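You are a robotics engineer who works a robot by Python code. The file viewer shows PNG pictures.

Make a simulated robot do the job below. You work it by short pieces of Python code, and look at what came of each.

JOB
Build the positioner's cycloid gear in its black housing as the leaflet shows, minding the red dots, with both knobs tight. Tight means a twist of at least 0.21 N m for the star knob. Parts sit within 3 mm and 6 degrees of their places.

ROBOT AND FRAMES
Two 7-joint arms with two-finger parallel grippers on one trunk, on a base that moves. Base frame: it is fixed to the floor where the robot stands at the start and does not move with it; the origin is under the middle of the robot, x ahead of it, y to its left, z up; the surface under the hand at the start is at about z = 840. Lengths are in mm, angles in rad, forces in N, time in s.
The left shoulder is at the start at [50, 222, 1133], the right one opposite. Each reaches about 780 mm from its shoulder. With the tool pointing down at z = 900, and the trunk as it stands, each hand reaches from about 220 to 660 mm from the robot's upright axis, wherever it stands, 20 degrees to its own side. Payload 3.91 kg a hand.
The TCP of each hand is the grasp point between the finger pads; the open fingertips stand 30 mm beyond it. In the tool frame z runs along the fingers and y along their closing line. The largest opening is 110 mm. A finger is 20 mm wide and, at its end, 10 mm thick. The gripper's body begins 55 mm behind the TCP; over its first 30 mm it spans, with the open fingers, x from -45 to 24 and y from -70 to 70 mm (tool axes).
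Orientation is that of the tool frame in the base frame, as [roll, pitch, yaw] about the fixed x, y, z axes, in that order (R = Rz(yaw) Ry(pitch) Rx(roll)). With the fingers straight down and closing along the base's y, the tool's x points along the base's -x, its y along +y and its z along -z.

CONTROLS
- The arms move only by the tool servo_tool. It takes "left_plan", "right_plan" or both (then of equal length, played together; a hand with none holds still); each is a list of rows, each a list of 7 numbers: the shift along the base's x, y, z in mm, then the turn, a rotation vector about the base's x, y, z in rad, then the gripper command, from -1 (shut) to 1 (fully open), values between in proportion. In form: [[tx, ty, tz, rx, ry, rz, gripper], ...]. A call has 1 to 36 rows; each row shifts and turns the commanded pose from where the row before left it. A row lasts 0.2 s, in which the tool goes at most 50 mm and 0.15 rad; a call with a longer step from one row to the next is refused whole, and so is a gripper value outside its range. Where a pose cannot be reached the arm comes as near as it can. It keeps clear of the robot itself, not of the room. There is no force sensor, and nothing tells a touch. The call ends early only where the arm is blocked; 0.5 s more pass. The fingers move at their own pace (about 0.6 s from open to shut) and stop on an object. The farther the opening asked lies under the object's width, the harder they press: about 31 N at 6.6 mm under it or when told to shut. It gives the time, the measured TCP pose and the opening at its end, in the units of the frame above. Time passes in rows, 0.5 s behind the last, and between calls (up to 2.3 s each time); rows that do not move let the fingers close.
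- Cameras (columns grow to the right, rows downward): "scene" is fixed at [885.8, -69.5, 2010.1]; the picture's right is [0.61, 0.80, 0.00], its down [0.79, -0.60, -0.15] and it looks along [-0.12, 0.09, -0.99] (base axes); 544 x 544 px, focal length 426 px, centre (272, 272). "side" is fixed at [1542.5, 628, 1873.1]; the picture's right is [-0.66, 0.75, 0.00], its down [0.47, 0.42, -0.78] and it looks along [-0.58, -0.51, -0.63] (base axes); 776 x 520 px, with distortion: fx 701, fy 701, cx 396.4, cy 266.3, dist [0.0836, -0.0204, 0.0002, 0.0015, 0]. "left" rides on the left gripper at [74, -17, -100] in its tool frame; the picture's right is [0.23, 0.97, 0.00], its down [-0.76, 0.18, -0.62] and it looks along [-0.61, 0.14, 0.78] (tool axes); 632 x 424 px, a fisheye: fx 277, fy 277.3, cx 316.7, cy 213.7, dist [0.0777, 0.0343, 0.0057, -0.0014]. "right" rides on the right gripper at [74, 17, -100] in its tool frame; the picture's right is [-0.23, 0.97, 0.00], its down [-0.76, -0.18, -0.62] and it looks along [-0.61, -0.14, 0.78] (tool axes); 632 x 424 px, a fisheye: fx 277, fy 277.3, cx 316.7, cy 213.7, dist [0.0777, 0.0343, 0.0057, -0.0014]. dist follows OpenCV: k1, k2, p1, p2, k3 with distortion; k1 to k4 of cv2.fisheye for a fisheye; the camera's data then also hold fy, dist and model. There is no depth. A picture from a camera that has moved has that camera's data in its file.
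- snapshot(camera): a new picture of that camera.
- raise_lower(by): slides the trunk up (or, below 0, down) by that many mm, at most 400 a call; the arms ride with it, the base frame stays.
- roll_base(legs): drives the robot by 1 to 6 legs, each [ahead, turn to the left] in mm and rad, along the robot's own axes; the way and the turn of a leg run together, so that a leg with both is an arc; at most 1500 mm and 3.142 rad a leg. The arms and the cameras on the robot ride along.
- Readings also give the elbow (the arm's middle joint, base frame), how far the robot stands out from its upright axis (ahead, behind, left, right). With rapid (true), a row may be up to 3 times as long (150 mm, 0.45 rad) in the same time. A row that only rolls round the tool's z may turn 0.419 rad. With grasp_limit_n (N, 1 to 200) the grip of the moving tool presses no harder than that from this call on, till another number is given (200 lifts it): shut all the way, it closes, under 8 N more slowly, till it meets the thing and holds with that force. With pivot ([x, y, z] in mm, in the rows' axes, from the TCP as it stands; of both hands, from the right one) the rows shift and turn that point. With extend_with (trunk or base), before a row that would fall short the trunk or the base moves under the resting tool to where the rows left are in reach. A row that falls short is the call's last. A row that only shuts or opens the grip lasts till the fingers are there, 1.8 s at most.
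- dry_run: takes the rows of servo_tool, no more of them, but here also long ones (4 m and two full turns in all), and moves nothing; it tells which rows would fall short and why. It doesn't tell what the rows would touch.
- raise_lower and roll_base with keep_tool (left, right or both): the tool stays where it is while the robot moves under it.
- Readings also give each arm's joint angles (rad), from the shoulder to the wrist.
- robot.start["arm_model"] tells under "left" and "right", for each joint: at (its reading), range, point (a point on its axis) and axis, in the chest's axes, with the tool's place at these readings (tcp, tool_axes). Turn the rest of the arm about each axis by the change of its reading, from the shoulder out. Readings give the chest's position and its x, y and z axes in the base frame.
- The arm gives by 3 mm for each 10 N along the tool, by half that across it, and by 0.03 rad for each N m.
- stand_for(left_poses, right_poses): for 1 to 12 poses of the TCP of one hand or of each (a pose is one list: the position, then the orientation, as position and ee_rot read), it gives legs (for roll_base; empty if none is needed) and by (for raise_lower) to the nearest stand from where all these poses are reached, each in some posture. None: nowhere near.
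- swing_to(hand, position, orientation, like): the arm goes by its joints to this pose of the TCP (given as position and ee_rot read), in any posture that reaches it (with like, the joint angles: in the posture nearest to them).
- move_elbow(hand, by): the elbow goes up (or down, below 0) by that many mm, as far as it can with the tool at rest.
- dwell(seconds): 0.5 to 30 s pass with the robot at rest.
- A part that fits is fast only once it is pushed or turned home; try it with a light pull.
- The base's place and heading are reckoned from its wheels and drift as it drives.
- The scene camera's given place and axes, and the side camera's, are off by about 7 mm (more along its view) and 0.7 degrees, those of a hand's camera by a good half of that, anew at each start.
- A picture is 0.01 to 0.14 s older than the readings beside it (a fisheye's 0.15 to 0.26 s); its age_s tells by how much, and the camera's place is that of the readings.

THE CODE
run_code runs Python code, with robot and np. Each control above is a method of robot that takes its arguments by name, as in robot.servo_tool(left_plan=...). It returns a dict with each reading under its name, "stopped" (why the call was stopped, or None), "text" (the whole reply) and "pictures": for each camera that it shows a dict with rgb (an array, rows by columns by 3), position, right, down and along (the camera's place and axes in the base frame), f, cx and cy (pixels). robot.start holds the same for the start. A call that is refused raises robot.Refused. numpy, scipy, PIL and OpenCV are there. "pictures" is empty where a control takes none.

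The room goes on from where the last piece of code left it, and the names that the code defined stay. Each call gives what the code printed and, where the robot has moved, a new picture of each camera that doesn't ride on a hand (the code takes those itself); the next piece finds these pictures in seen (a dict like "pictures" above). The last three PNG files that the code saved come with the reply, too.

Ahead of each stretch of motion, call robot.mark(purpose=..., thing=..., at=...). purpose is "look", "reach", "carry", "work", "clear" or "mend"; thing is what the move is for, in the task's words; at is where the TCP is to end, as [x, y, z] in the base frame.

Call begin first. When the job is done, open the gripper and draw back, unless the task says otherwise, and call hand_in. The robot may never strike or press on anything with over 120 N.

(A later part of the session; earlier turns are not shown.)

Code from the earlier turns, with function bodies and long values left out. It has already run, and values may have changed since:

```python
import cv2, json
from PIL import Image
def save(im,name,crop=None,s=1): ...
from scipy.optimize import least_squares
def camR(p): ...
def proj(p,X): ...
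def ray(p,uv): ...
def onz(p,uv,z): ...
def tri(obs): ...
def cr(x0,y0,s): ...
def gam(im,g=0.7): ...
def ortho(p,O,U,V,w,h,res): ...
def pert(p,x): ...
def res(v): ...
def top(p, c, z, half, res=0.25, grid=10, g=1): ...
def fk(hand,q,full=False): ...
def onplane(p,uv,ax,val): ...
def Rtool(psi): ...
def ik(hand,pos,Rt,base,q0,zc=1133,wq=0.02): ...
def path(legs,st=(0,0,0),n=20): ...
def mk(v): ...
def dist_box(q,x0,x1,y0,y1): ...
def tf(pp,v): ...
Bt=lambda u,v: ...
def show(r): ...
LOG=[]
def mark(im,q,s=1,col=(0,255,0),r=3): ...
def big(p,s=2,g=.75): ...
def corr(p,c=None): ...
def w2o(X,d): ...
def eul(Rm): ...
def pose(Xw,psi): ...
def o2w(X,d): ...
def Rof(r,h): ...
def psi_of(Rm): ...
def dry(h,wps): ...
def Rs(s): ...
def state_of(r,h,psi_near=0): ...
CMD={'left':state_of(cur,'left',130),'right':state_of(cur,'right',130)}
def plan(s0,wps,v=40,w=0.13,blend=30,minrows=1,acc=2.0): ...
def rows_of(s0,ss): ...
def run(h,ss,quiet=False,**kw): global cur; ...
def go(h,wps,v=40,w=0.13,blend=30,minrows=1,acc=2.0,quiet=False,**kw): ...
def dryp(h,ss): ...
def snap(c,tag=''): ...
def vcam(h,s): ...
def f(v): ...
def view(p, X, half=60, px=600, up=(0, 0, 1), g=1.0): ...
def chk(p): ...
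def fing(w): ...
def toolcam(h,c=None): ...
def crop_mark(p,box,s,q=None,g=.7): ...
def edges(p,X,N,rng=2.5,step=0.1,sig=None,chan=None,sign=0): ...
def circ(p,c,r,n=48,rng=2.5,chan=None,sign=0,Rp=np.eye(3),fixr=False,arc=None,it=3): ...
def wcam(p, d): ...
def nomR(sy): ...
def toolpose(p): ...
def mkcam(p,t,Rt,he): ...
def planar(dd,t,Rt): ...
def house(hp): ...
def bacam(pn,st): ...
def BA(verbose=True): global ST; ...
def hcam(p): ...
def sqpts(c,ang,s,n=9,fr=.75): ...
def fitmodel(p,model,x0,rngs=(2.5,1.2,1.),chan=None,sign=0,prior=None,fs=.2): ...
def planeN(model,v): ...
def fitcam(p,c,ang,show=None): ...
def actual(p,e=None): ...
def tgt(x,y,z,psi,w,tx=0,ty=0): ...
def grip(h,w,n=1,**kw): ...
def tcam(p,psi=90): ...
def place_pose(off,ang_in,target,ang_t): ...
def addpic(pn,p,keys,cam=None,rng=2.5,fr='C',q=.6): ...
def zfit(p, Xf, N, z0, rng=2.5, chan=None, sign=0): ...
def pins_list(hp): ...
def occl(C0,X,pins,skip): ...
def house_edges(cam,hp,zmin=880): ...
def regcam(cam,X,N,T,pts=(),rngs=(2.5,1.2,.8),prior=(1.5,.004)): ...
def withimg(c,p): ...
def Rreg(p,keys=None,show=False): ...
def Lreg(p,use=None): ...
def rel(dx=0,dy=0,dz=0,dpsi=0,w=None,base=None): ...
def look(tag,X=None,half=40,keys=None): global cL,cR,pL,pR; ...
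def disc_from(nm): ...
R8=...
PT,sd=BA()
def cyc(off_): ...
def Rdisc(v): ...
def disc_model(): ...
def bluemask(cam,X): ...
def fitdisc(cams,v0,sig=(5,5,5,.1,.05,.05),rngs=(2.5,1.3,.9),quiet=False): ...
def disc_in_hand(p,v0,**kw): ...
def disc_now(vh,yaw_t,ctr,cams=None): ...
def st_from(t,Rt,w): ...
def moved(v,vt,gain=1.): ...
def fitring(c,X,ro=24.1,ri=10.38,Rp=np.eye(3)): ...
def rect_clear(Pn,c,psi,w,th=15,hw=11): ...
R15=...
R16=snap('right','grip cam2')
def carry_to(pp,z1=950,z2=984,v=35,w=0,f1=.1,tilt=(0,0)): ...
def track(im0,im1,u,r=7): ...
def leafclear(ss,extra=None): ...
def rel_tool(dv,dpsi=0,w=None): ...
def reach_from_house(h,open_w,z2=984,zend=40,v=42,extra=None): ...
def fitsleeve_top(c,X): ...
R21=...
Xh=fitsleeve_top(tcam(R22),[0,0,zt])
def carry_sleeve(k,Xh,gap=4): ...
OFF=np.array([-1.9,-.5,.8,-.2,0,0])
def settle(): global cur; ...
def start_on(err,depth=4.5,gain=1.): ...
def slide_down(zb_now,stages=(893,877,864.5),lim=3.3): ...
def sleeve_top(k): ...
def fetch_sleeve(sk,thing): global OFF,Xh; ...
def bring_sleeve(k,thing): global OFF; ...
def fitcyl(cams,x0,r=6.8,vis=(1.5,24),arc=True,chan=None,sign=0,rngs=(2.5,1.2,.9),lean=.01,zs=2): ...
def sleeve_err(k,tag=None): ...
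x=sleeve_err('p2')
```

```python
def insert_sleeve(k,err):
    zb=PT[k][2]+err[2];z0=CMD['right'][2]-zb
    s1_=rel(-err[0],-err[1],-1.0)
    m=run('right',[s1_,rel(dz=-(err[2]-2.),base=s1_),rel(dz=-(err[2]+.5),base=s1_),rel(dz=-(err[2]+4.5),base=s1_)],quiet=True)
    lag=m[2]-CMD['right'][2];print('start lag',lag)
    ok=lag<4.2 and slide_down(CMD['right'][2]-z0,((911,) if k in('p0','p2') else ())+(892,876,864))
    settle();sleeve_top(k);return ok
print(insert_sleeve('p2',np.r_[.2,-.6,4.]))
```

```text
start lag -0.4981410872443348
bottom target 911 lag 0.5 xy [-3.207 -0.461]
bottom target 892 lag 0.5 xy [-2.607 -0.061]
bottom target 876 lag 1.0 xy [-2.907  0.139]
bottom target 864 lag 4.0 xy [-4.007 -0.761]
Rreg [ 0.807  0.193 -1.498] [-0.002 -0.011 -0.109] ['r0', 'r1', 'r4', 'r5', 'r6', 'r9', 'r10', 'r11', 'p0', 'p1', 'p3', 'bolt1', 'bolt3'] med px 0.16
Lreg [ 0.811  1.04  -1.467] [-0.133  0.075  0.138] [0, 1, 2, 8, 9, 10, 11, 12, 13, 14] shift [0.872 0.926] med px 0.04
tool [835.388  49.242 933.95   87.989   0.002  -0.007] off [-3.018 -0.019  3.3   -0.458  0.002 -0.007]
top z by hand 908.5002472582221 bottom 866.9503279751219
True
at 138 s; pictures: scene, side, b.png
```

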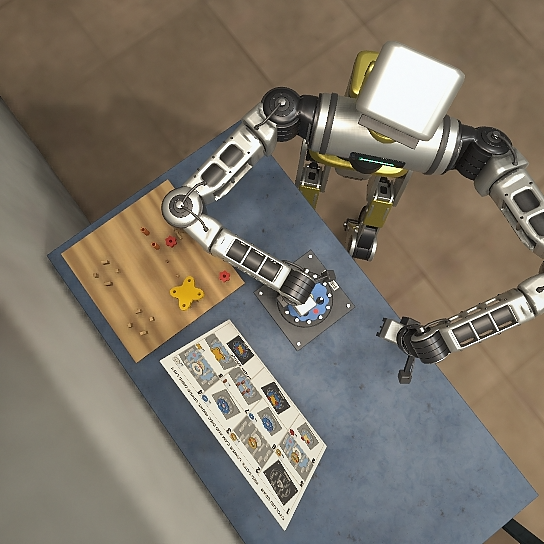

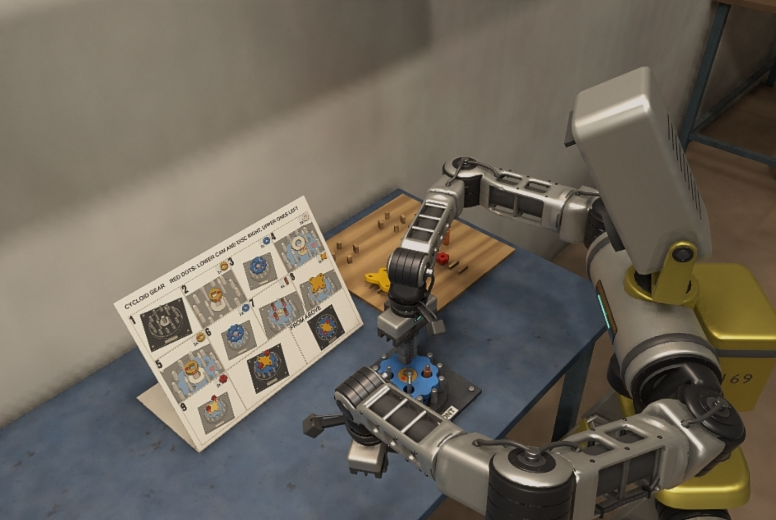

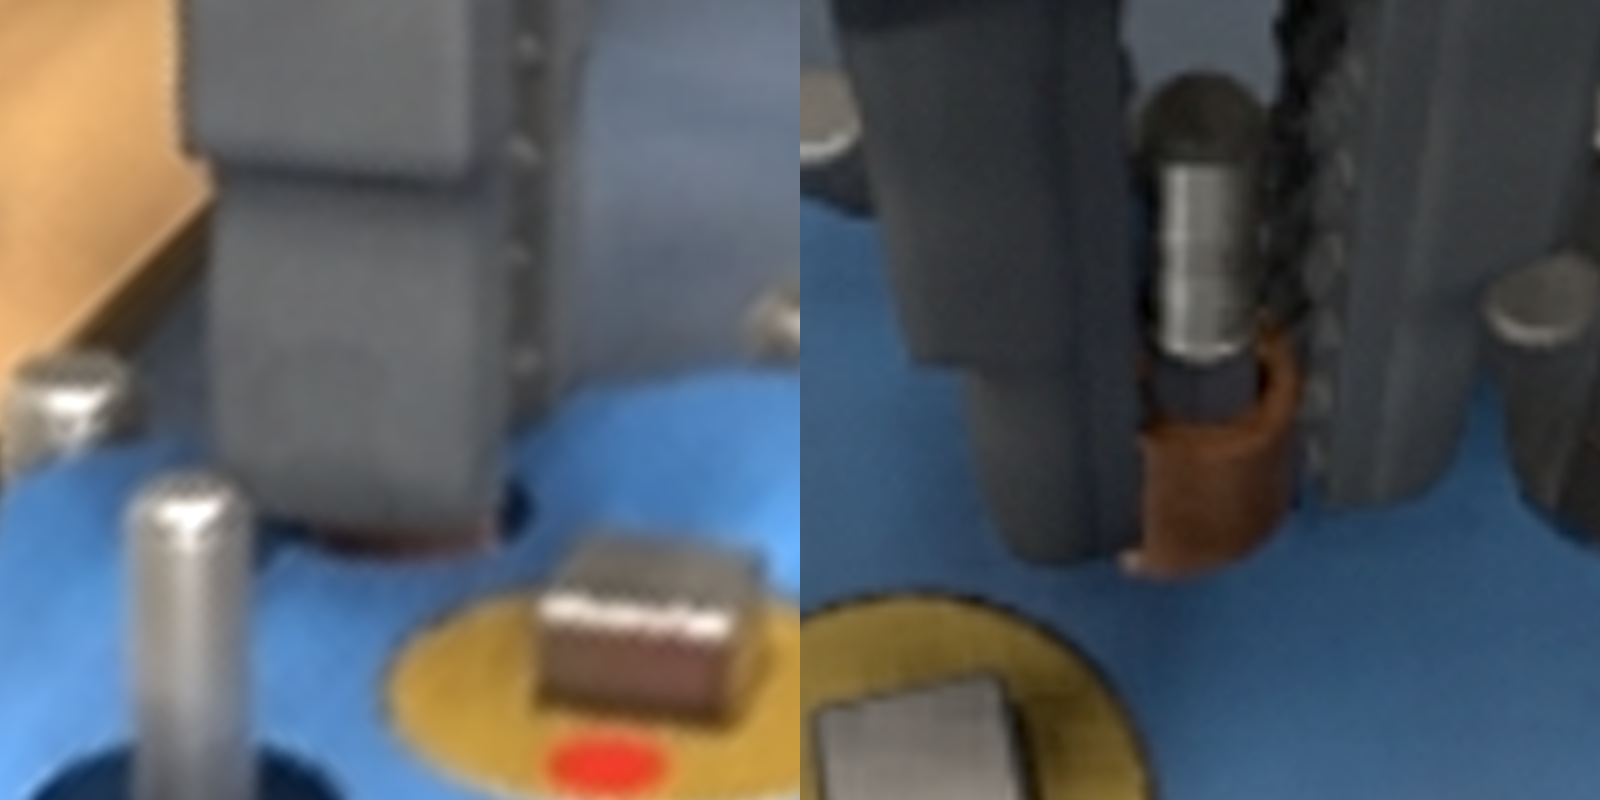

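```python
fetch_sleeve('sl2','third sleeve');x=bring_sleeve('p3','third sleeve')
```

```text
18 every row is in reach 111.00370160057375
t 141.9 cmd [ 497.602 -152.943  913.1     25.3      0.       0.      32.   ] 
   meas-cmd [-3.702 -0.457 -0.9   -0.262  0.     0.001] width 31.7 q [1.41, 1.593, -1.506, 1.717, -1.583, 1.475, -1.187] chest [657.7, 439.3, 1132.8]
bore (array([  0.757,   0.5  , -24.632]), np.float64(4.2040563419190375), np.float64(0.0784471216432514), np.float64(0.8888888888888888)) outer (array([  0.363,   0.541, -24.632]), np.float64(6.859039133436066), np.float64(0.1523163037308859), np.float64(0.6944444444444444))
t 143.4 cmd [ 498.591 -153.865  913.768   25.3      0.       0.       0.   ] 
   meas-cmd [-3.691 -0.235  1.532 -0.262  0.     0.001] width 12.5 q [1.412, 1.587, -1.503, 1.712, -1.583, 1.48, -1.185] chest [657.7, 439.2, 1132.8]
bore (array([ -0.322,  -1.303, -26.061]), np.float64(4.866272013167228), np.float64(0.1223785436686042), np.float64(0.75)) outer (array([ -0.678,   0.19 , -26.061]), np.float64(6.278332186153671), np.float64(0.22589505488798162), np.float64(0.6944444444444444))
20 every row is in reach 128.29898732565974
t 148.0 cmd [888.918  48.001 990.298  88.447   0.      0.      0.   ] 
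   meas-cmd [-2.418 -0.101  0.202 -0.097  0.001 -0.001] width 12.5 q [1.648, 0.456, -1.506, 1.651, -1.496, 1.662, -1.216] chest [657.5, 439.4, 1130.0]
Rreg [ 0.318 -0.307 -0.331] [-0.065 -0.067 -0.   ] ['r0', 'r1', 'r2', 'r3', 'r4', 'r5', 'r6', 'r7', 'r11', 'p0', 'p1', 'p2', 'bolt1', 'bolt3', 'bolt4'] med px 0.10
Lreg [ 0.897  0.942 -1.406] [-0.11   0.075  0.151] [0, 1, 2, 8, 9, 10, 11, 12, 13, 14] shift [0.772 0.972] med px 0.05
tool [886.512  47.996 990.256  88.313  -0.     -0.001] off [-2.407 -0.005 -0.042 -0.134 -0.    -0.001]
cyl [885.762  47.806 922.618   0.008  -0.002   6.78 ] n [55, 57] med px 0.10
err [-0.192  0.797  3.581] lean deg [ 0.433 -0.138] rel TCP [ -0.75   -0.19  -67.638]
at 148 s; pictures: scene, side, a.png, b.png
```

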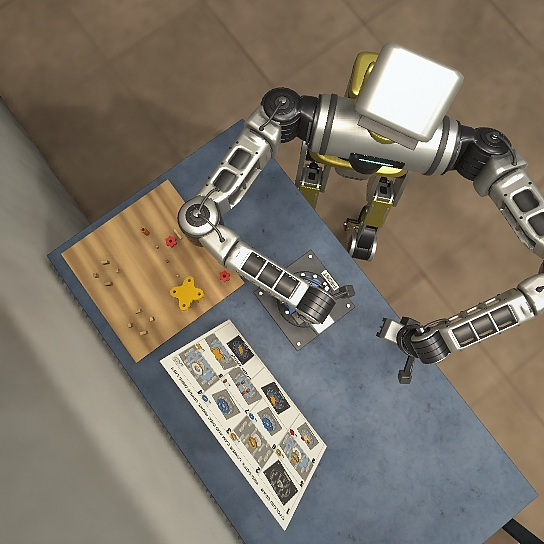

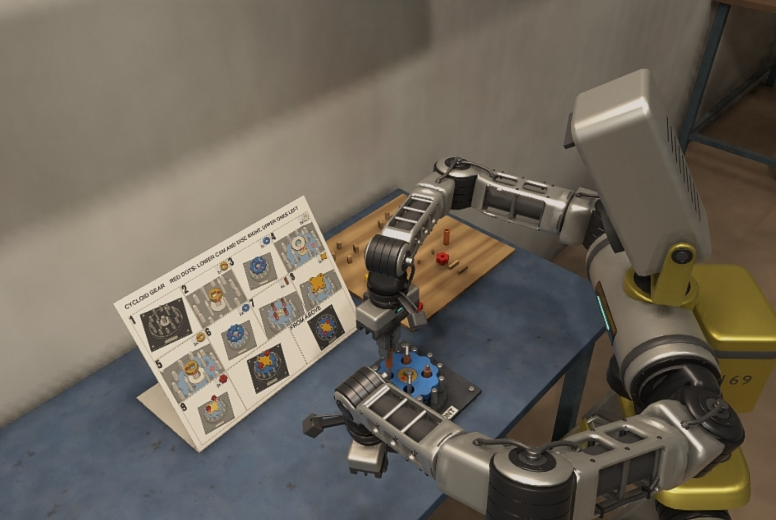

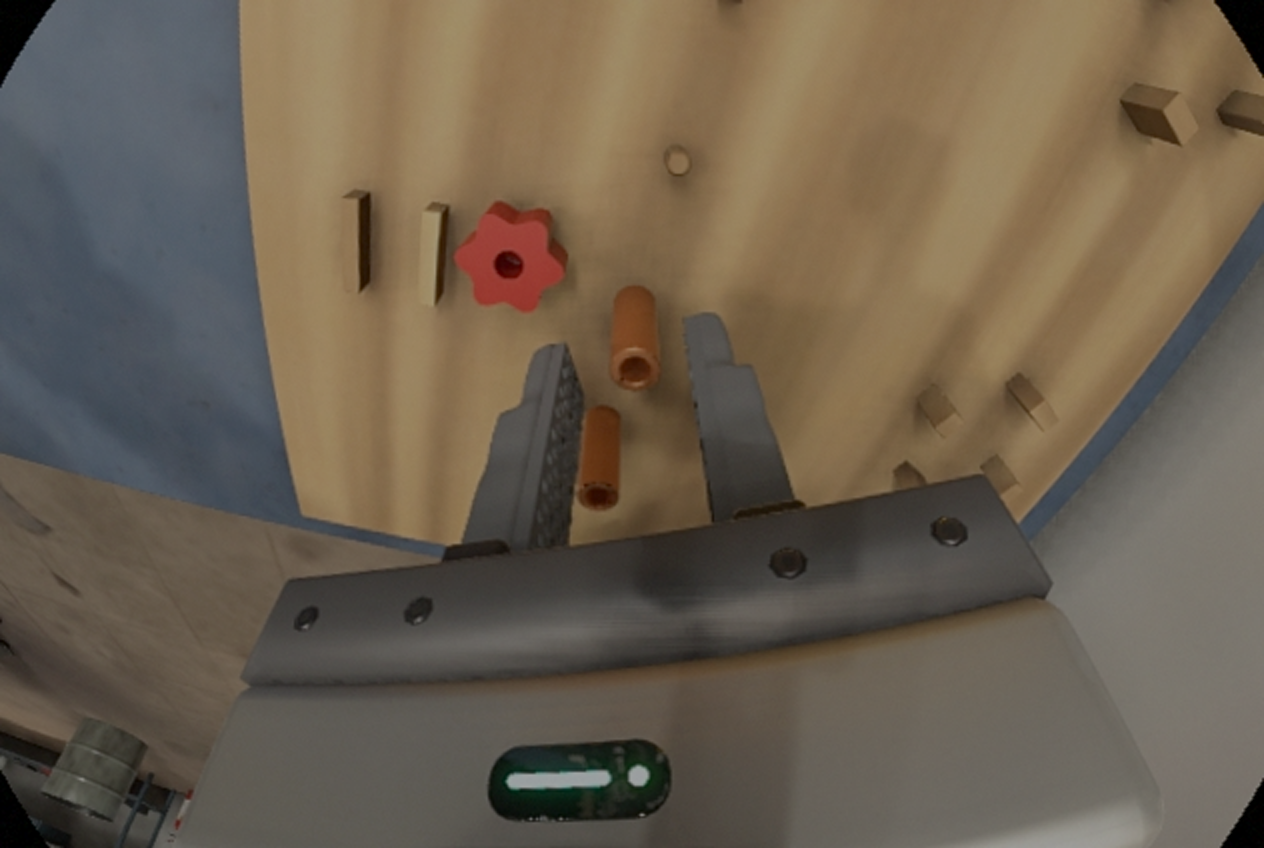

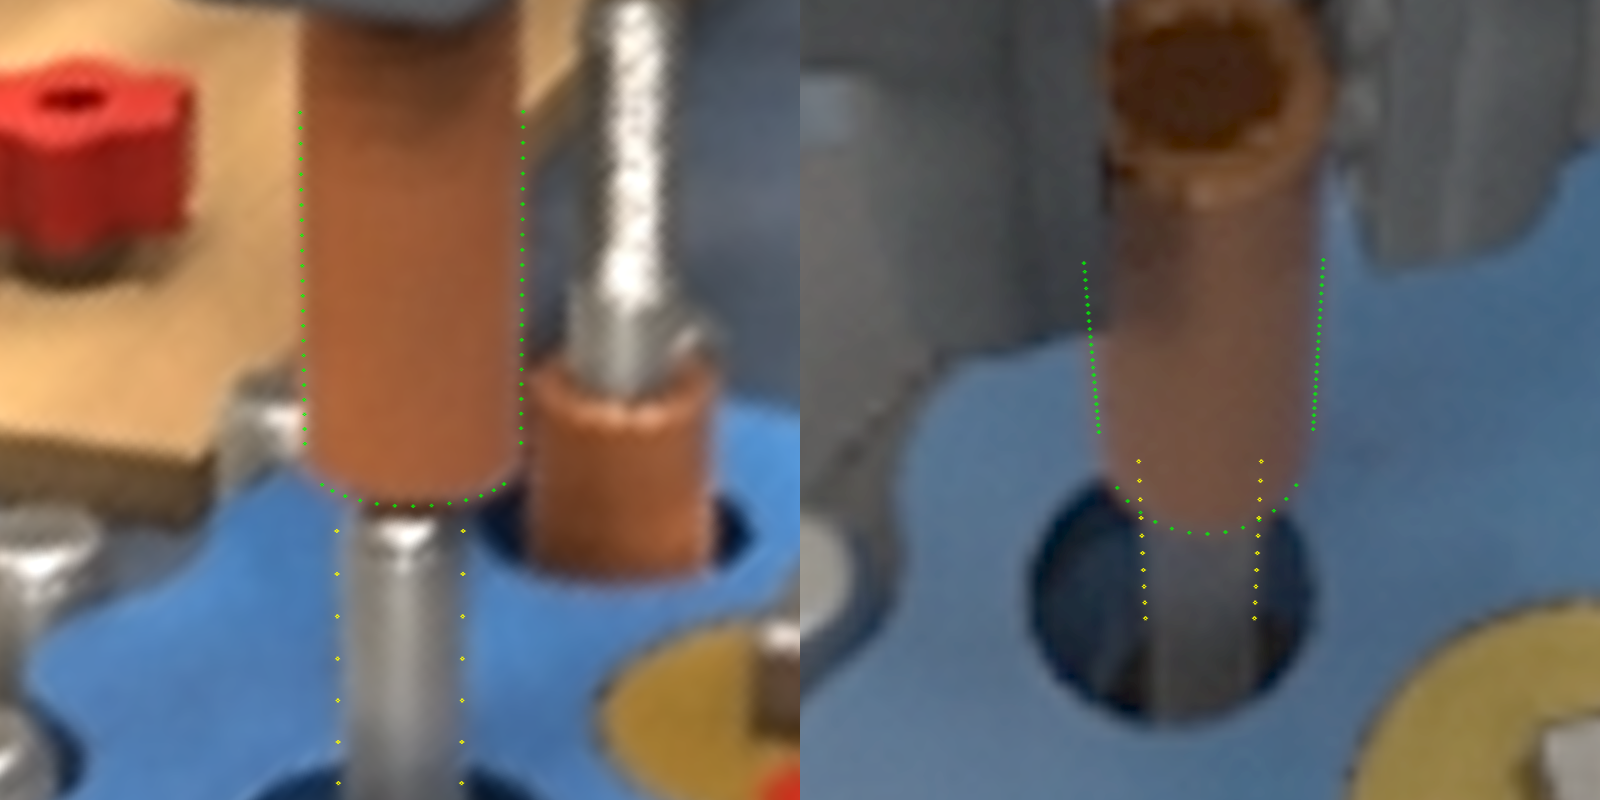

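```python
insert_sleeve('p3',np.r_[-.2,.65,3.6])
```

```text
start lag 0.6023989288328266
bottom target 892 lag -0.2 xy [-2.718  0.649]
bottom target 876 lag 1.0 xy [-2.318  0.349]
bottom target 864 lag 2.3 xy [-2.318  0.449]
Rreg [-0.102 -0.826 -0.639] [-0.016 -0.017 -0.035] ['r0', 'r1', 'r2', 'r3', 'r4', 'r5', 'r6', 'r7', 'r11', 'p0', 'p1', 'bolt1', 'bolt3'] med px 0.14
Lreg [ 0.406  0.729 -0.875] [-0.065 -0.028  0.116] [0, 1, 2, 5, 8, 10, 11, 12, 13, 14] shift [0.716 0.82 ] med px 0.05
tool [886.324  47.7   933.959  88.328  -0.001  -0.002] off [-2.794  0.349  2.299 -0.119 -0.001 -0.002]
top z by hand 907.8985812126148 bottom 866.9594377900722
at 153 s; pictures: scene, side, b.png
```

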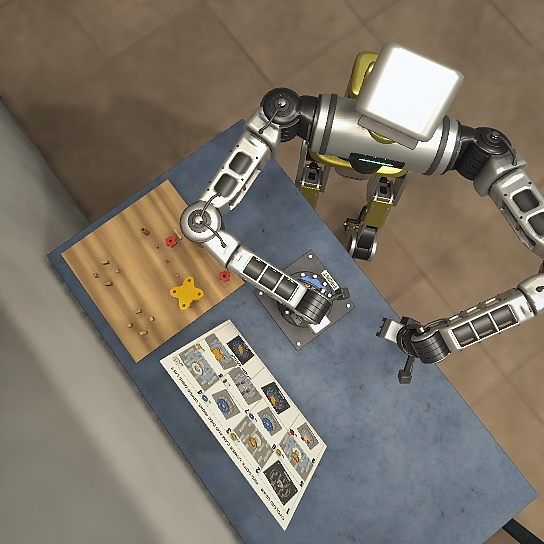

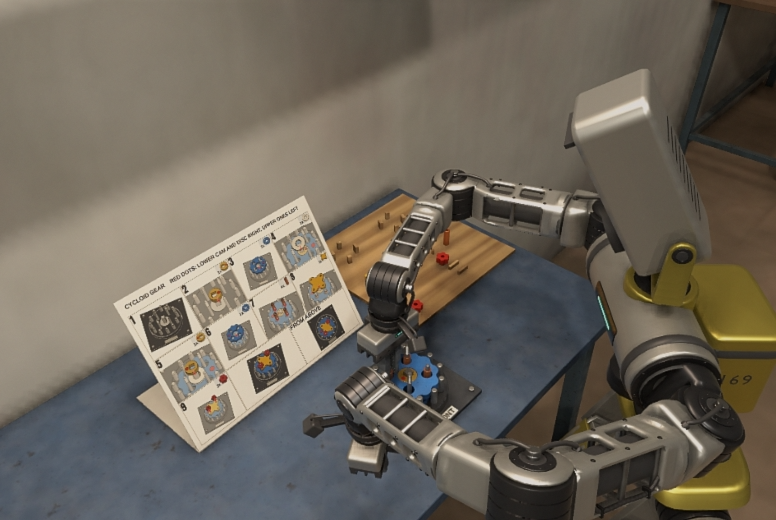

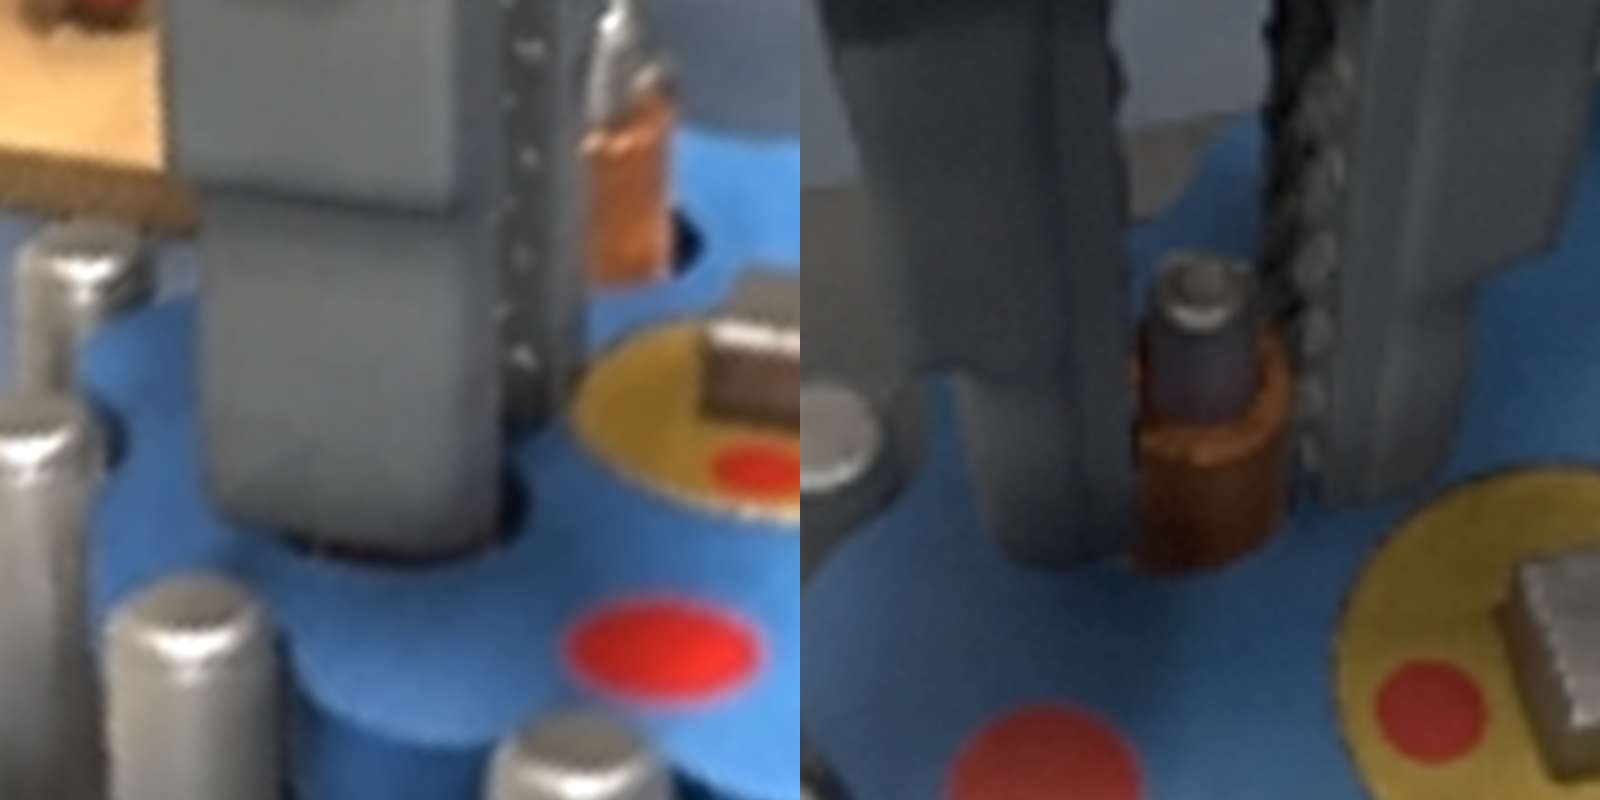

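```python
fetch_sleeve('sl1','fourth sleeve'); x=bring_sleeve('p0','fourth sleeve')
```

```text
21 every row is in reach 109.21495514027954
t 157.3 cmd [ 447.66  -151.186  913.1     25.3      0.       0.      32.   ] 
   meas-cmd [-3.46   0.286  0.7   -0.205  0.001 -0.004] width 31.4 q [1.415, 1.703, -1.522, 1.695, -1.56, 1.463, -1.323] chest [658.0, 439.3, 1131.1]
bore (array([  0.353,   0.153, -25.81 ]), np.float64(4.281577296773837), np.float64(0.08909524149325432), np.float64(0.9166666666666666)) outer (array([ -0.001,   0.161, -25.81 ]), np.float64(6.860253434987291), np.float64(0.18595295649316645), np.float64(0.7777777777777777))
t 158.8 cmd [ 448.163 -151.892  912.59    25.3      0.       0.       0.   ] 
   meas-cmd [-3.963 -0.908  1.01  -0.205  0.001 -0.004] width 12.5 q [1.414, 1.7, -1.522, 1.693, -1.56, 1.461, -1.319] chest [658.1, 439.3, 1131.1]
bore (array([ -0.682,  -0.046, -24.532]), np.float64(4.21340866591324), np.float64(0.16412119242069864), np.float64(0.7777777777777777)) outer (array([ -1.201,   0.751, -24.532]), np.float64(6.424732967809989), np.float64(0.353159882916609), np.float64(0.5277777777777778))
21 every row is in reach 159.90073035151985
t 163.6 cmd [ 890.865   97.033 1008.48    88.447    0.       0.       0.   ] 
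   meas-cmd [-1.765  1.267 -0.28  -0.326  0.003 -0.003] width 12.5 q [1.653, 0.387, -1.457, 1.735, -1.471, 1.696, -1.052] chest [657.9, 439.5, 1133.9]
Rreg [ 1.029 -0.384  0.065] [-0.042 -0.128 -0.049] ['r0', 'r1', 'r2', 'r3', 'r4', 'r5', 'r6', 'r11', 'p1', 'bolt1', 'bolt2', 'bolt3', 'bolt4'] med px 0.08
Lreg [ 0.906  0.66  -1.473] [-0.052  0.091  0.143] [0, 1, 2, 8, 10, 11, 12, 13, 14] shift [0.561 0.947] med px 0.09
tool [ 889.933   97.814 1008.996   88.056    0.002   -0.005] off [-0.931  0.781  0.516 -0.391  0.002 -0.005]
cyl [889.576  97.044 941.062  -0.014  -0.005   6.817] n [57, 59] med px 0.10
err [ 1.994 -0.265  2.314] lean deg [-0.776 -0.273] rel TCP [ -0.358  -0.77  -67.933]
at 164 s; pictures: scene, side, a.png, b.png
```

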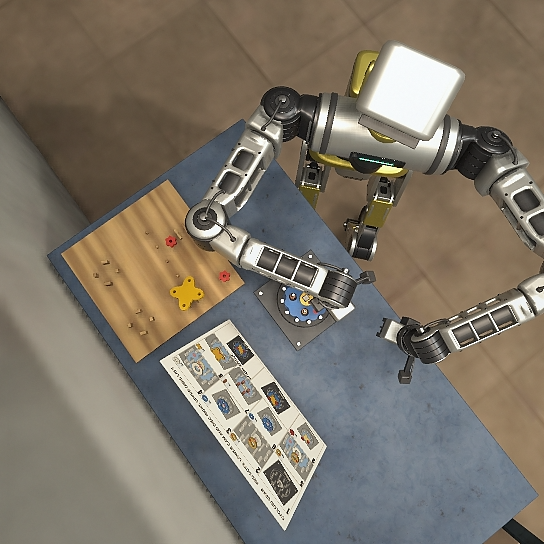

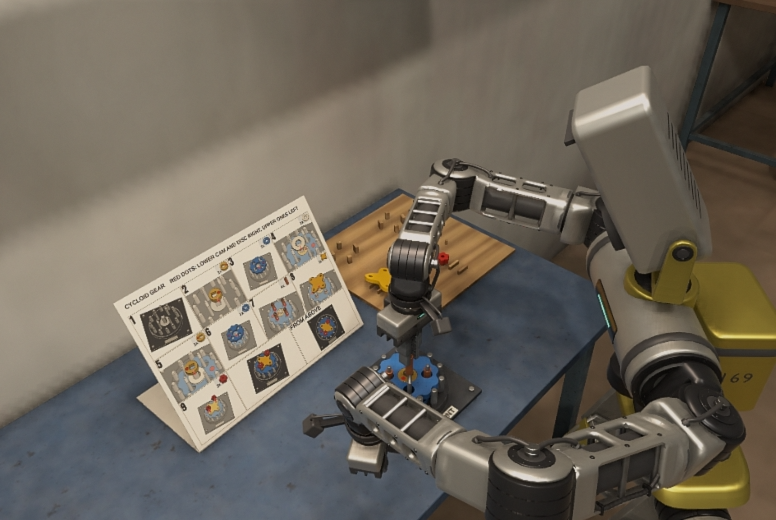

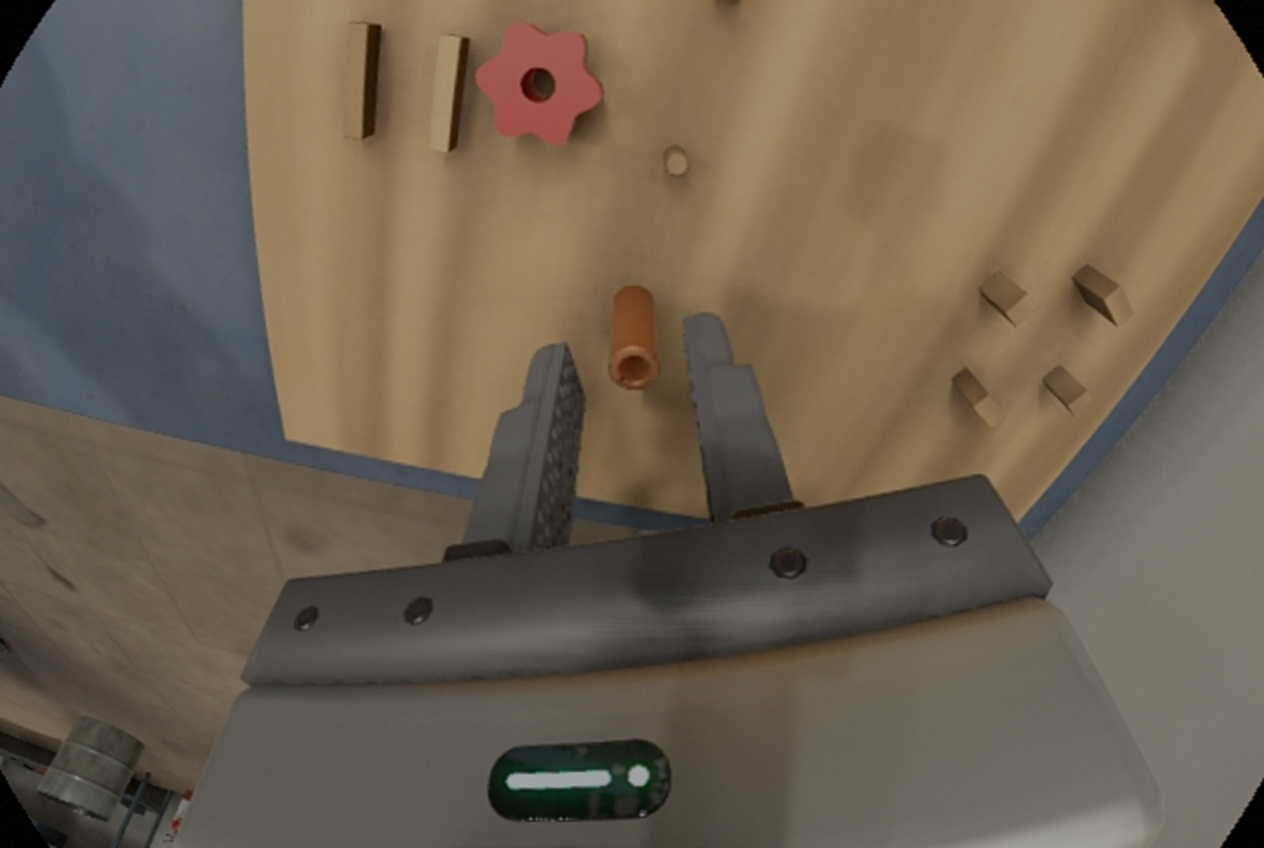

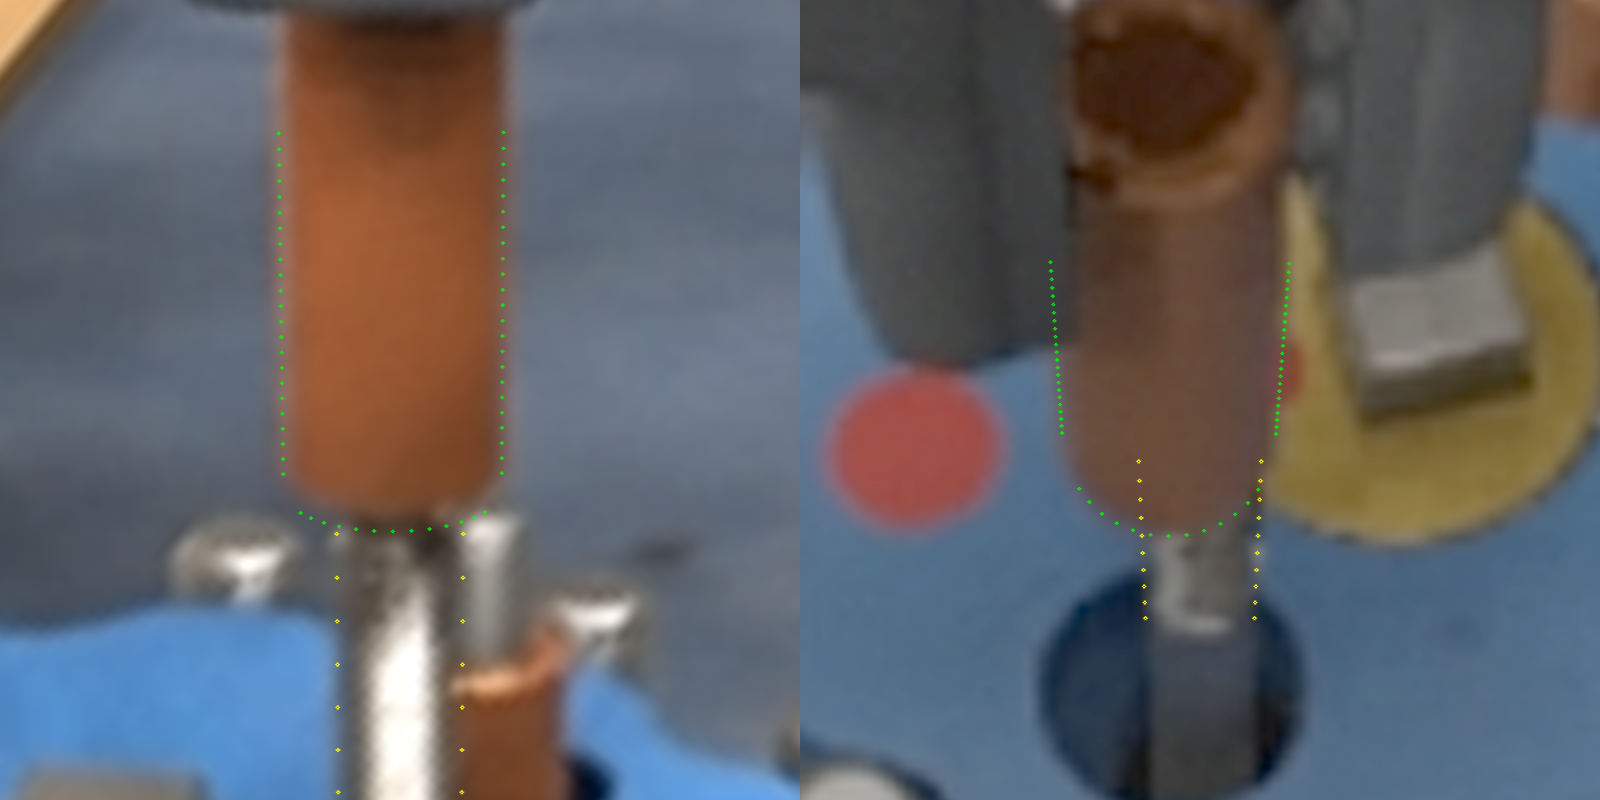

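```python
s1_=rel(-2.1,.35,0)
m=run('right',[s1_,s1_,rel(dz=-1.3,base=s1_),rel(dz=-3.8,base=s1_),rel(dz=-7.8,base=s1_)],quiet=True)
lag=m[2]-CMD['right'][2];print('start lag',lag,(m-CMD['right'])[:2])
zb=938.7+2.3-7.8
ok=lag<4.2 and slide_down(zb,(911,892,876,864))
settle();sleeve_top('p0');print(ok)
```

```text
start lag 0.6200359801621289 [-1.965  0.117]
bottom target 911 lag 0.1 xy [-2.565  0.317]
bottom target 892 lag 2.0 xy [-2.565  0.017]
bottom target 876 lag 0.8 xy [-1.565  0.017]
bottom target 864 lag 1.7 xy [-1.665  1.317]
Rreg [ 0.43  -1.526 -0.44 ] [ 0.028 -0.086 -0.034] ['r0', 'r1', 'r2', 'r3', 'r4', 'r5', 'r6', 'r11', 'p1', 'bolt1', 'bolt2', 'bolt3'] med px 0.12
Lreg [ 0.817  0.541 -1.151] [-0.043  0.044  0.116] [0, 1, 2, 4, 10, 11, 12, 13, 14] shift [0.543 0.897] med px 0.07
tool [887.428  97.396 933.034  88.027   0.002  -0.004] off [-1.337  0.013  1.554 -0.42   0.002 -0.004]
top z by hand 908.5019486856945 bottom 866.0338523351878
True
at 170 s; pictures: scene, side, b.png
```

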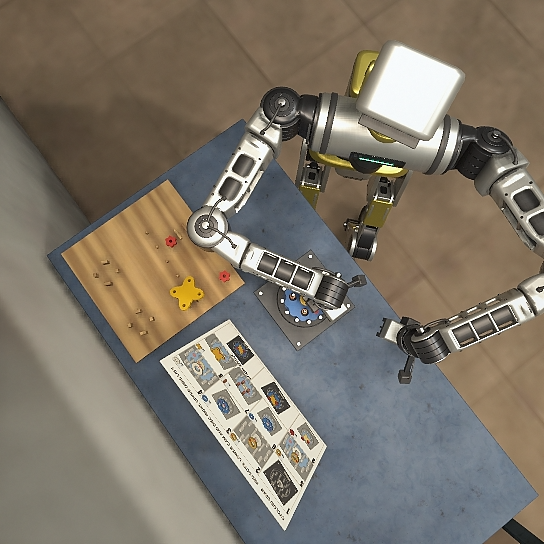

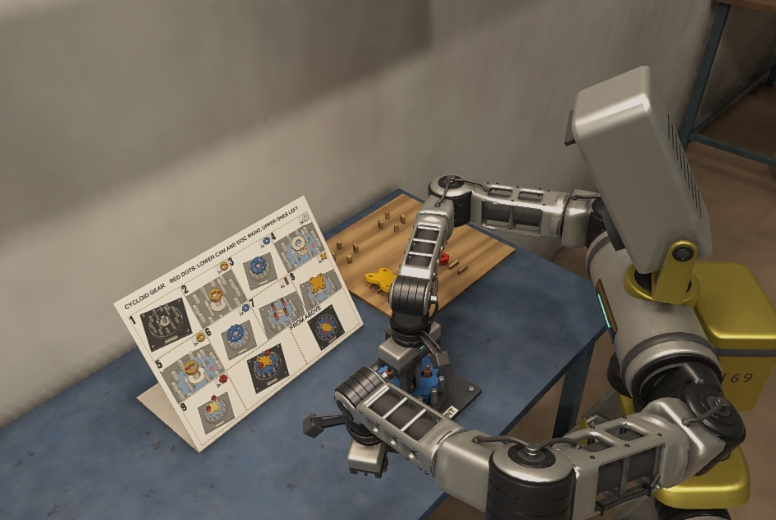

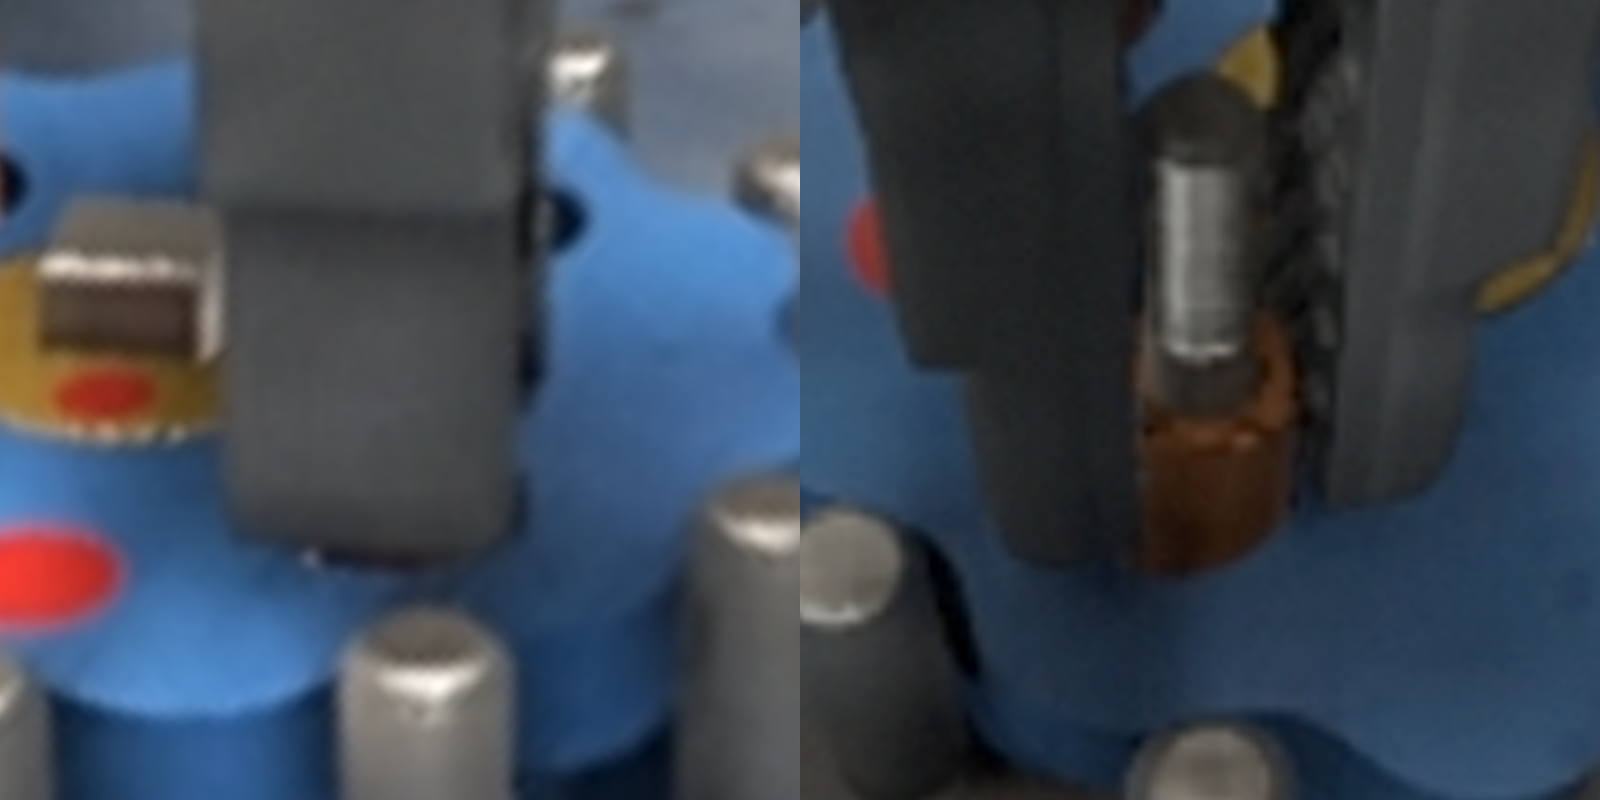

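```python
print([(i,l.get('cam'),l.get('tag')) for i,l in enumerate(LOG)])
Xc=np.array([650,-166,864.])
ims=[]
for p in (R8,R15,R16,R21):
    im,v_=view(hcam(p),Xc,60,600);ims.append(im)
Image.fromarray(np.vstack([np.hstack(ims[:2]),np.hstack(ims[2:])])).save('a.png')
```

```text
[(0, 'right', 'drive'), (1, 'left', 'drive'), (2, 'right', 'stand'), (3, 'left', 'stand'), (4, 'left', 'obs'), (5, 'right', 'hov cam1'), (6, 'right', 'grip cam1'), (7, 'right', 'hov shaft'), (8, 'left', 'hov shaft'), (9, 'right', 'hov cam1 again'), (10, 'right', 'grip cam1 b'), (11, 'right', 'lift cam1 b'), (12, 'right', 'hov shaft'), (13, 'left', 'hov shaft'), (14, 'right', 'cam1 start'), (15, 'left', 'cam1 start'), (16, 'right', 'cam1 down'), (17, 'left', 'cam1 down'), (18, 'right', 'cam1 press'), (19, 'left', 'cam1 press'), (20, 'right', 'cam1 pull'), (21, 'left', 'cam1 pull'), (22, 'right', 'hov discA'), (23, 'left', 'cam1 in'), (24, 'right', 'at discA'), (25, 'right', 'grip discA'), (26, 'right', 'lift discA'), (27, 'right', 'discA hover'), (28, 'left', 'discA hover'), (29, 'right', 'discA low'), (30, 'left', 'discA low'), (31, 'right', 'discA in ring'), (32, 'left', 'discA in ring'), (33, 'right', 'discA in ring'), (34, 'left', 'discA in ring'), (35, 'right', 'discA dropped'), (36, 'left', 'discA dropped'), (37, 'right', 'hov washer'), (38, 'right', 'grip washer'), (39, 'right', 'lift washer'), (40, 'right', 'washer hover'), (41, 'left', 'washer hover'), (42, 'right', 'washer start'), (43, 'left', 'washer start'), (44, 'right', 'washer down'), (45, 'left', 'washer down'), (46, 'right', 'hov cam2'), (47, 'left', 'washer in'), (48, 'right', 'grip cam2'), (49, 'right', 'cam2 hover'), (50, 'left', 'cam2 hover'), (51, 'right', 'cam2 start'), (52, 'left', 'cam2 start'), (53, 'right', 'cam2 press'),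 (54, 'left', 'cam2 press'), (55, 'right', 'cam2 pull'), (56, 'left', 'cam2 pull'), (57, 'right', 'cam2 pull2'), (58, 'left', 'cam2 pull2'), (59, 'right', 'hov discB'), (60, 'left', 'cam2 in'), (61, 'right', 'at discB'), (62, 'right', 'grip discB'), (63, 'right', 'lift discB'), (64, 'right', 'discB hover'), (65, 'left', 'discB hover'), (66, 'right', 'discB low'), (67, 'left', 'discB low'), (68, 'right', 'discB on ring'), (69, 'left', 'discB on ring'), (70, 'right', 'discB on ring'), (71, 'left', 'discB on ring'), (72, 'right', 'discB dropped'), (73, 'left', 'discB dropped'), (74, 'right', 'at sl4'), (75, 'right', 'grip sl4'), (76, 'right', 'sl p1 hover'), (77, 'left', 'sl p1 hover'), (78, 'right', ''), (79, 'right', 'sl p1 hover'), (80, 'left', 'sl p1 hover'), (81, 'right', 'sl p1 start'), (82, 'left', 'sl p1 start'), (83, 'right', 'sl down'), (84, 'left', 'sl down'), (85, 'right', 'at sl3'), (86, 'right', 'grip sl3'), (87, 'right', 'hover p2'), (88, 'left', 'hover p2'), (89, 'right', 'sl down'), (90, 'left', 'sl down'), (91, 'right', 'at sl2'), (92, 'right', 'grip sl2'), (93, 'right', 'hover p3'), (94, 'left', 'hover p3'), (95, 'right', 'sl down'), (96, 'left', 'sl down'), (97, 'right', 'at sl1'), (98, 'right', 'grip sl1'), (99, 'right', 'hover p0'), (100, 'left', 'hover p0'), (101, 'right', 'sl down'), (102, 'left', 'sl down')]
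at 170 s; pictures: a.png
```

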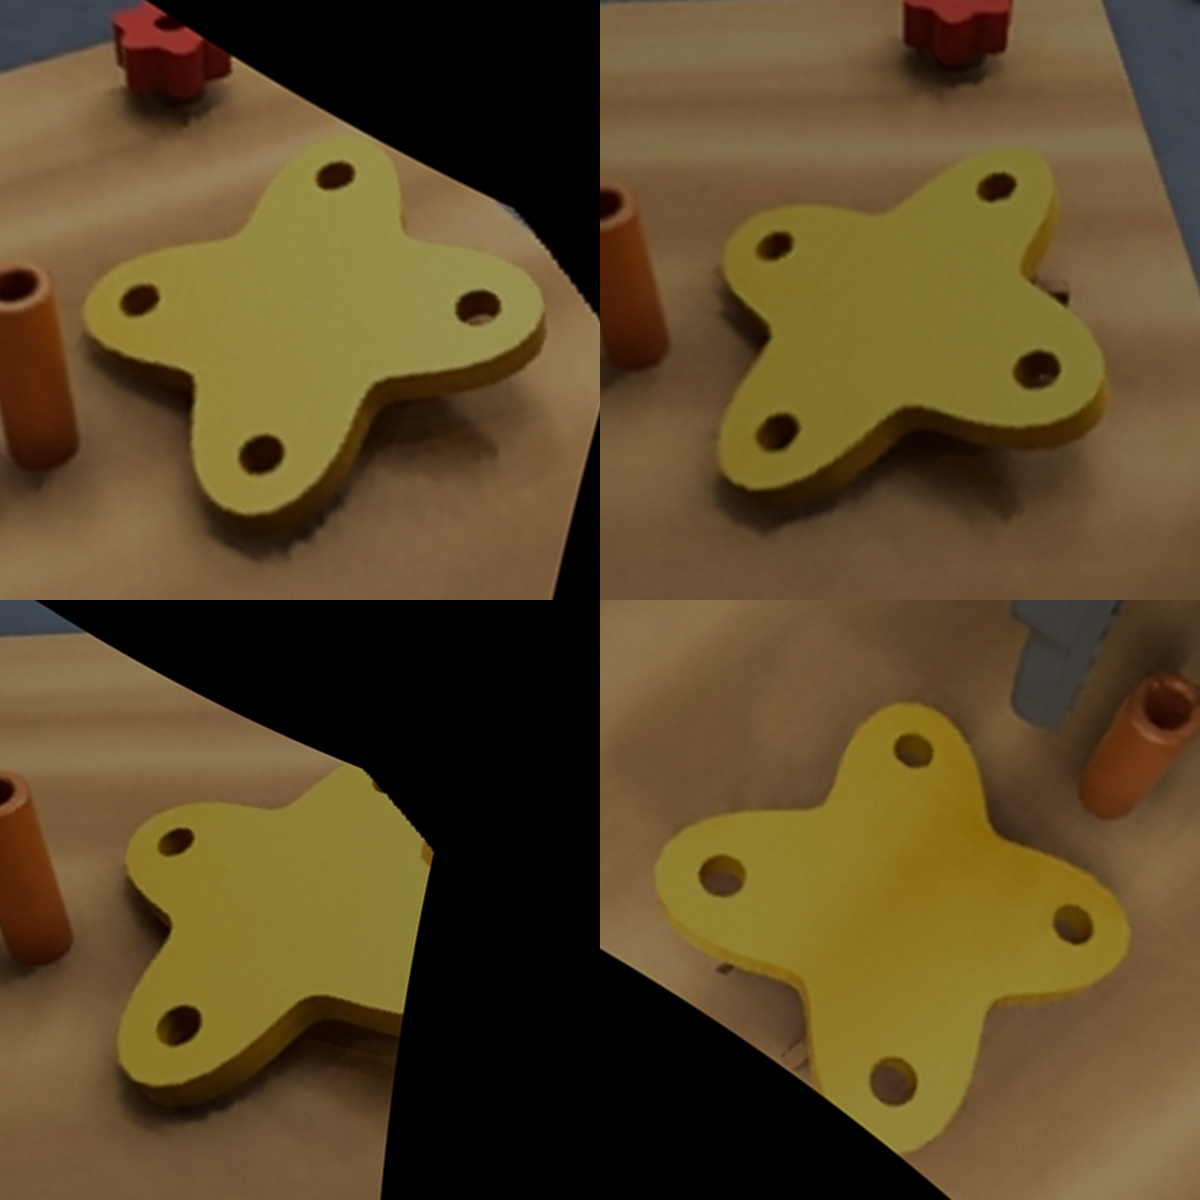

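```python
HC4=np.array([[1,1,0],[-1,1,0],[-1,-1,0],[1,-1,0]])*25.16
def cov_holes(r=4.4,n=28):
    a=np.arange(n)*2*np.pi/n;U=np.c_[np.cos(a),np.sin(a),0*a]
    return np.concatenate([h+r*U for h in HC4]),np.concatenate([U]*4)
def fitgen(cams,v0,MX,MN,sig=(5,5,5,.1,.1,.1),rngs=(2.5,1.3,.9),chan=(.5,.6,-.6),quiet=False,sel=None,minst=2):
    v=np.array(v0,float)
    for rg in rngs:
        Rm=Rdisc(v);X=v[:3]+MX@Rm.T;N=MN@Rm.T;T=np.cross(N,Rm[:,2]);ob=[]
        for c in cams:
            off,st,q=edges(c,X,N,rg,chan=chan,sign=1);ok=(st>minst)
            if sel is not None: ok&=sel(c,X,N)
            ob.append((c,ok,q))
        def f(w):
            X2=w[:3]+MX@Rdisc(w).T;r=[]
            for c,ok,q in ob:
                if ok.sum()==0: continue
                a=proj(c,X2[ok]);t=proj(c,X2[ok]+T[ok]*.5)-a;t/=np.linalg.norm(t,axis=1,keepdims=True);dq=q[ok]-a;r.append((dq[:,0]*t[:,1]-dq[:,1]*t[:,0])/.35)
            return np.concatenate(r+[(w-v0)/sig])
        s=least_squares(f,v,loss='cauchy',x_scale='jac');v=s.x
    if not quiet:print('fit',v[:3],'yaw %.2f'%np.degrees(v[3]),'tilt deg',np.degrees(v[4:]),'n',[int(o[1].sum()) for o in ob],'med px %.2f'%(np.median(np.abs(s.fun))*.35))
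    return v
cs=[hcam(R8),hcam(R15),hcam(R21)]
uv=[[(335,175),(140,298),(260,453),(478,306)],[(997-600,186),(774-600,245),(776-600,432),(1037-600,369)],[(722-600,875-600),(913-600,750-600),(1073-600,924-600),(893-600,1081-600)]]
U=[]
for c,u in zip(cs,uv):
    _,v_=view(c,Xc,60,600);U.append(proj(c,c['position']+100*ray(v_,np.array(u,float))))
s=least_squares(lambda w:np.concatenate([(proj(c,w[:3]+HC4@Rdisc(w).T)-u).ravel() for c,u in zip(cs,U)]),np.r_[Xc,0,0,-.27],x_scale='jac');vC=s.x;print(vC,np.degrees(vC[3:]),s.fun.round(1))
for r_ in (4.2,4.4,4.6):
    HX,HN=cov_holes(r_)
    for c in cs: fitgen([c],vC,HX,HN,chan=(.5,.6,0),rngs=(1.5,.9))
c=cs[2];HX,HN=cov_holes(4.3);v21=fitgen([c],vC,HX,HN,chan=(.5,.6,0),rngs=(1.5,.9))
Rm=Rdisc(v21);im=ortho(c,v21[:3]-50*Rm[:,0]-50*Rm[:,1],Rm[:,1],Rm[:,0],100,100,.1)
im=im.copy()
for k in range(0,1001,100): cv2.line(im,(k,0),(k,1000),(0,255,0),1);cv2.line(im,(0,k),(1000,k),(0,255,0),1)
Image.fromarray(im).save('a.png')
```

```text
[ 650.056 -165.34   861.793    0.291    1.921    0.189] [ 16.686 110.073  10.826] [ -9.3 -22.7  -1.4 -14.9  -2.2  19.7   9.4  27.8   4.8 -13.   13.6  -2.8 -18.1   5.7  -9.3  12.4 -24.2  -0.9 -19.8  14.5  28.9 -10.5  28.1  -1.8]
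fit [ 650.86  -166.217  861.861] yaw -2.57 tilt deg [ 98.481 -17.863] n [15] med px 0.11
fit [ 649.118 -165.871  861.558] yaw 17.16 tilt deg [108.395  10.695] n [8] med px 0.05
fit [ 647.615 -159.7    862.719] yaw 18.19 tilt deg [141.979   9.712] n [7] med px 0.14
fit [ 650.921 -165.841  861.988] yaw 8.32 tilt deg [106.713  -2.597] n [16] med px 0.18
fit [ 649.528 -171.773  867.158] yaw 16.20 tilt deg [107.298  11.33 ] n [13] med px 0.09
fit [ 647.099 -159.01   862.793] yaw 16.50 tilt deg [137.744  11.083] n [9] med px 0.11
fit [ 650.897 -166.223  862.399] yaw 6.99 tilt deg [105.77   -4.372] n [15] med px 0.11
fit [ 649.665 -171.572  866.199] yaw 15.96 tilt deg [105.961  10.784] n [14] med px 0.17
fit [ 647.347 -160.031  862.769] yaw 18.00 tilt deg [139.144   9.829] n [7] med px 0.10
fit [ 647.55  -159.814  862.743] yaw 18.16 tilt deg [141.254   9.737] n [7] med px 0.13
at 170 s; pictures: a.png
```

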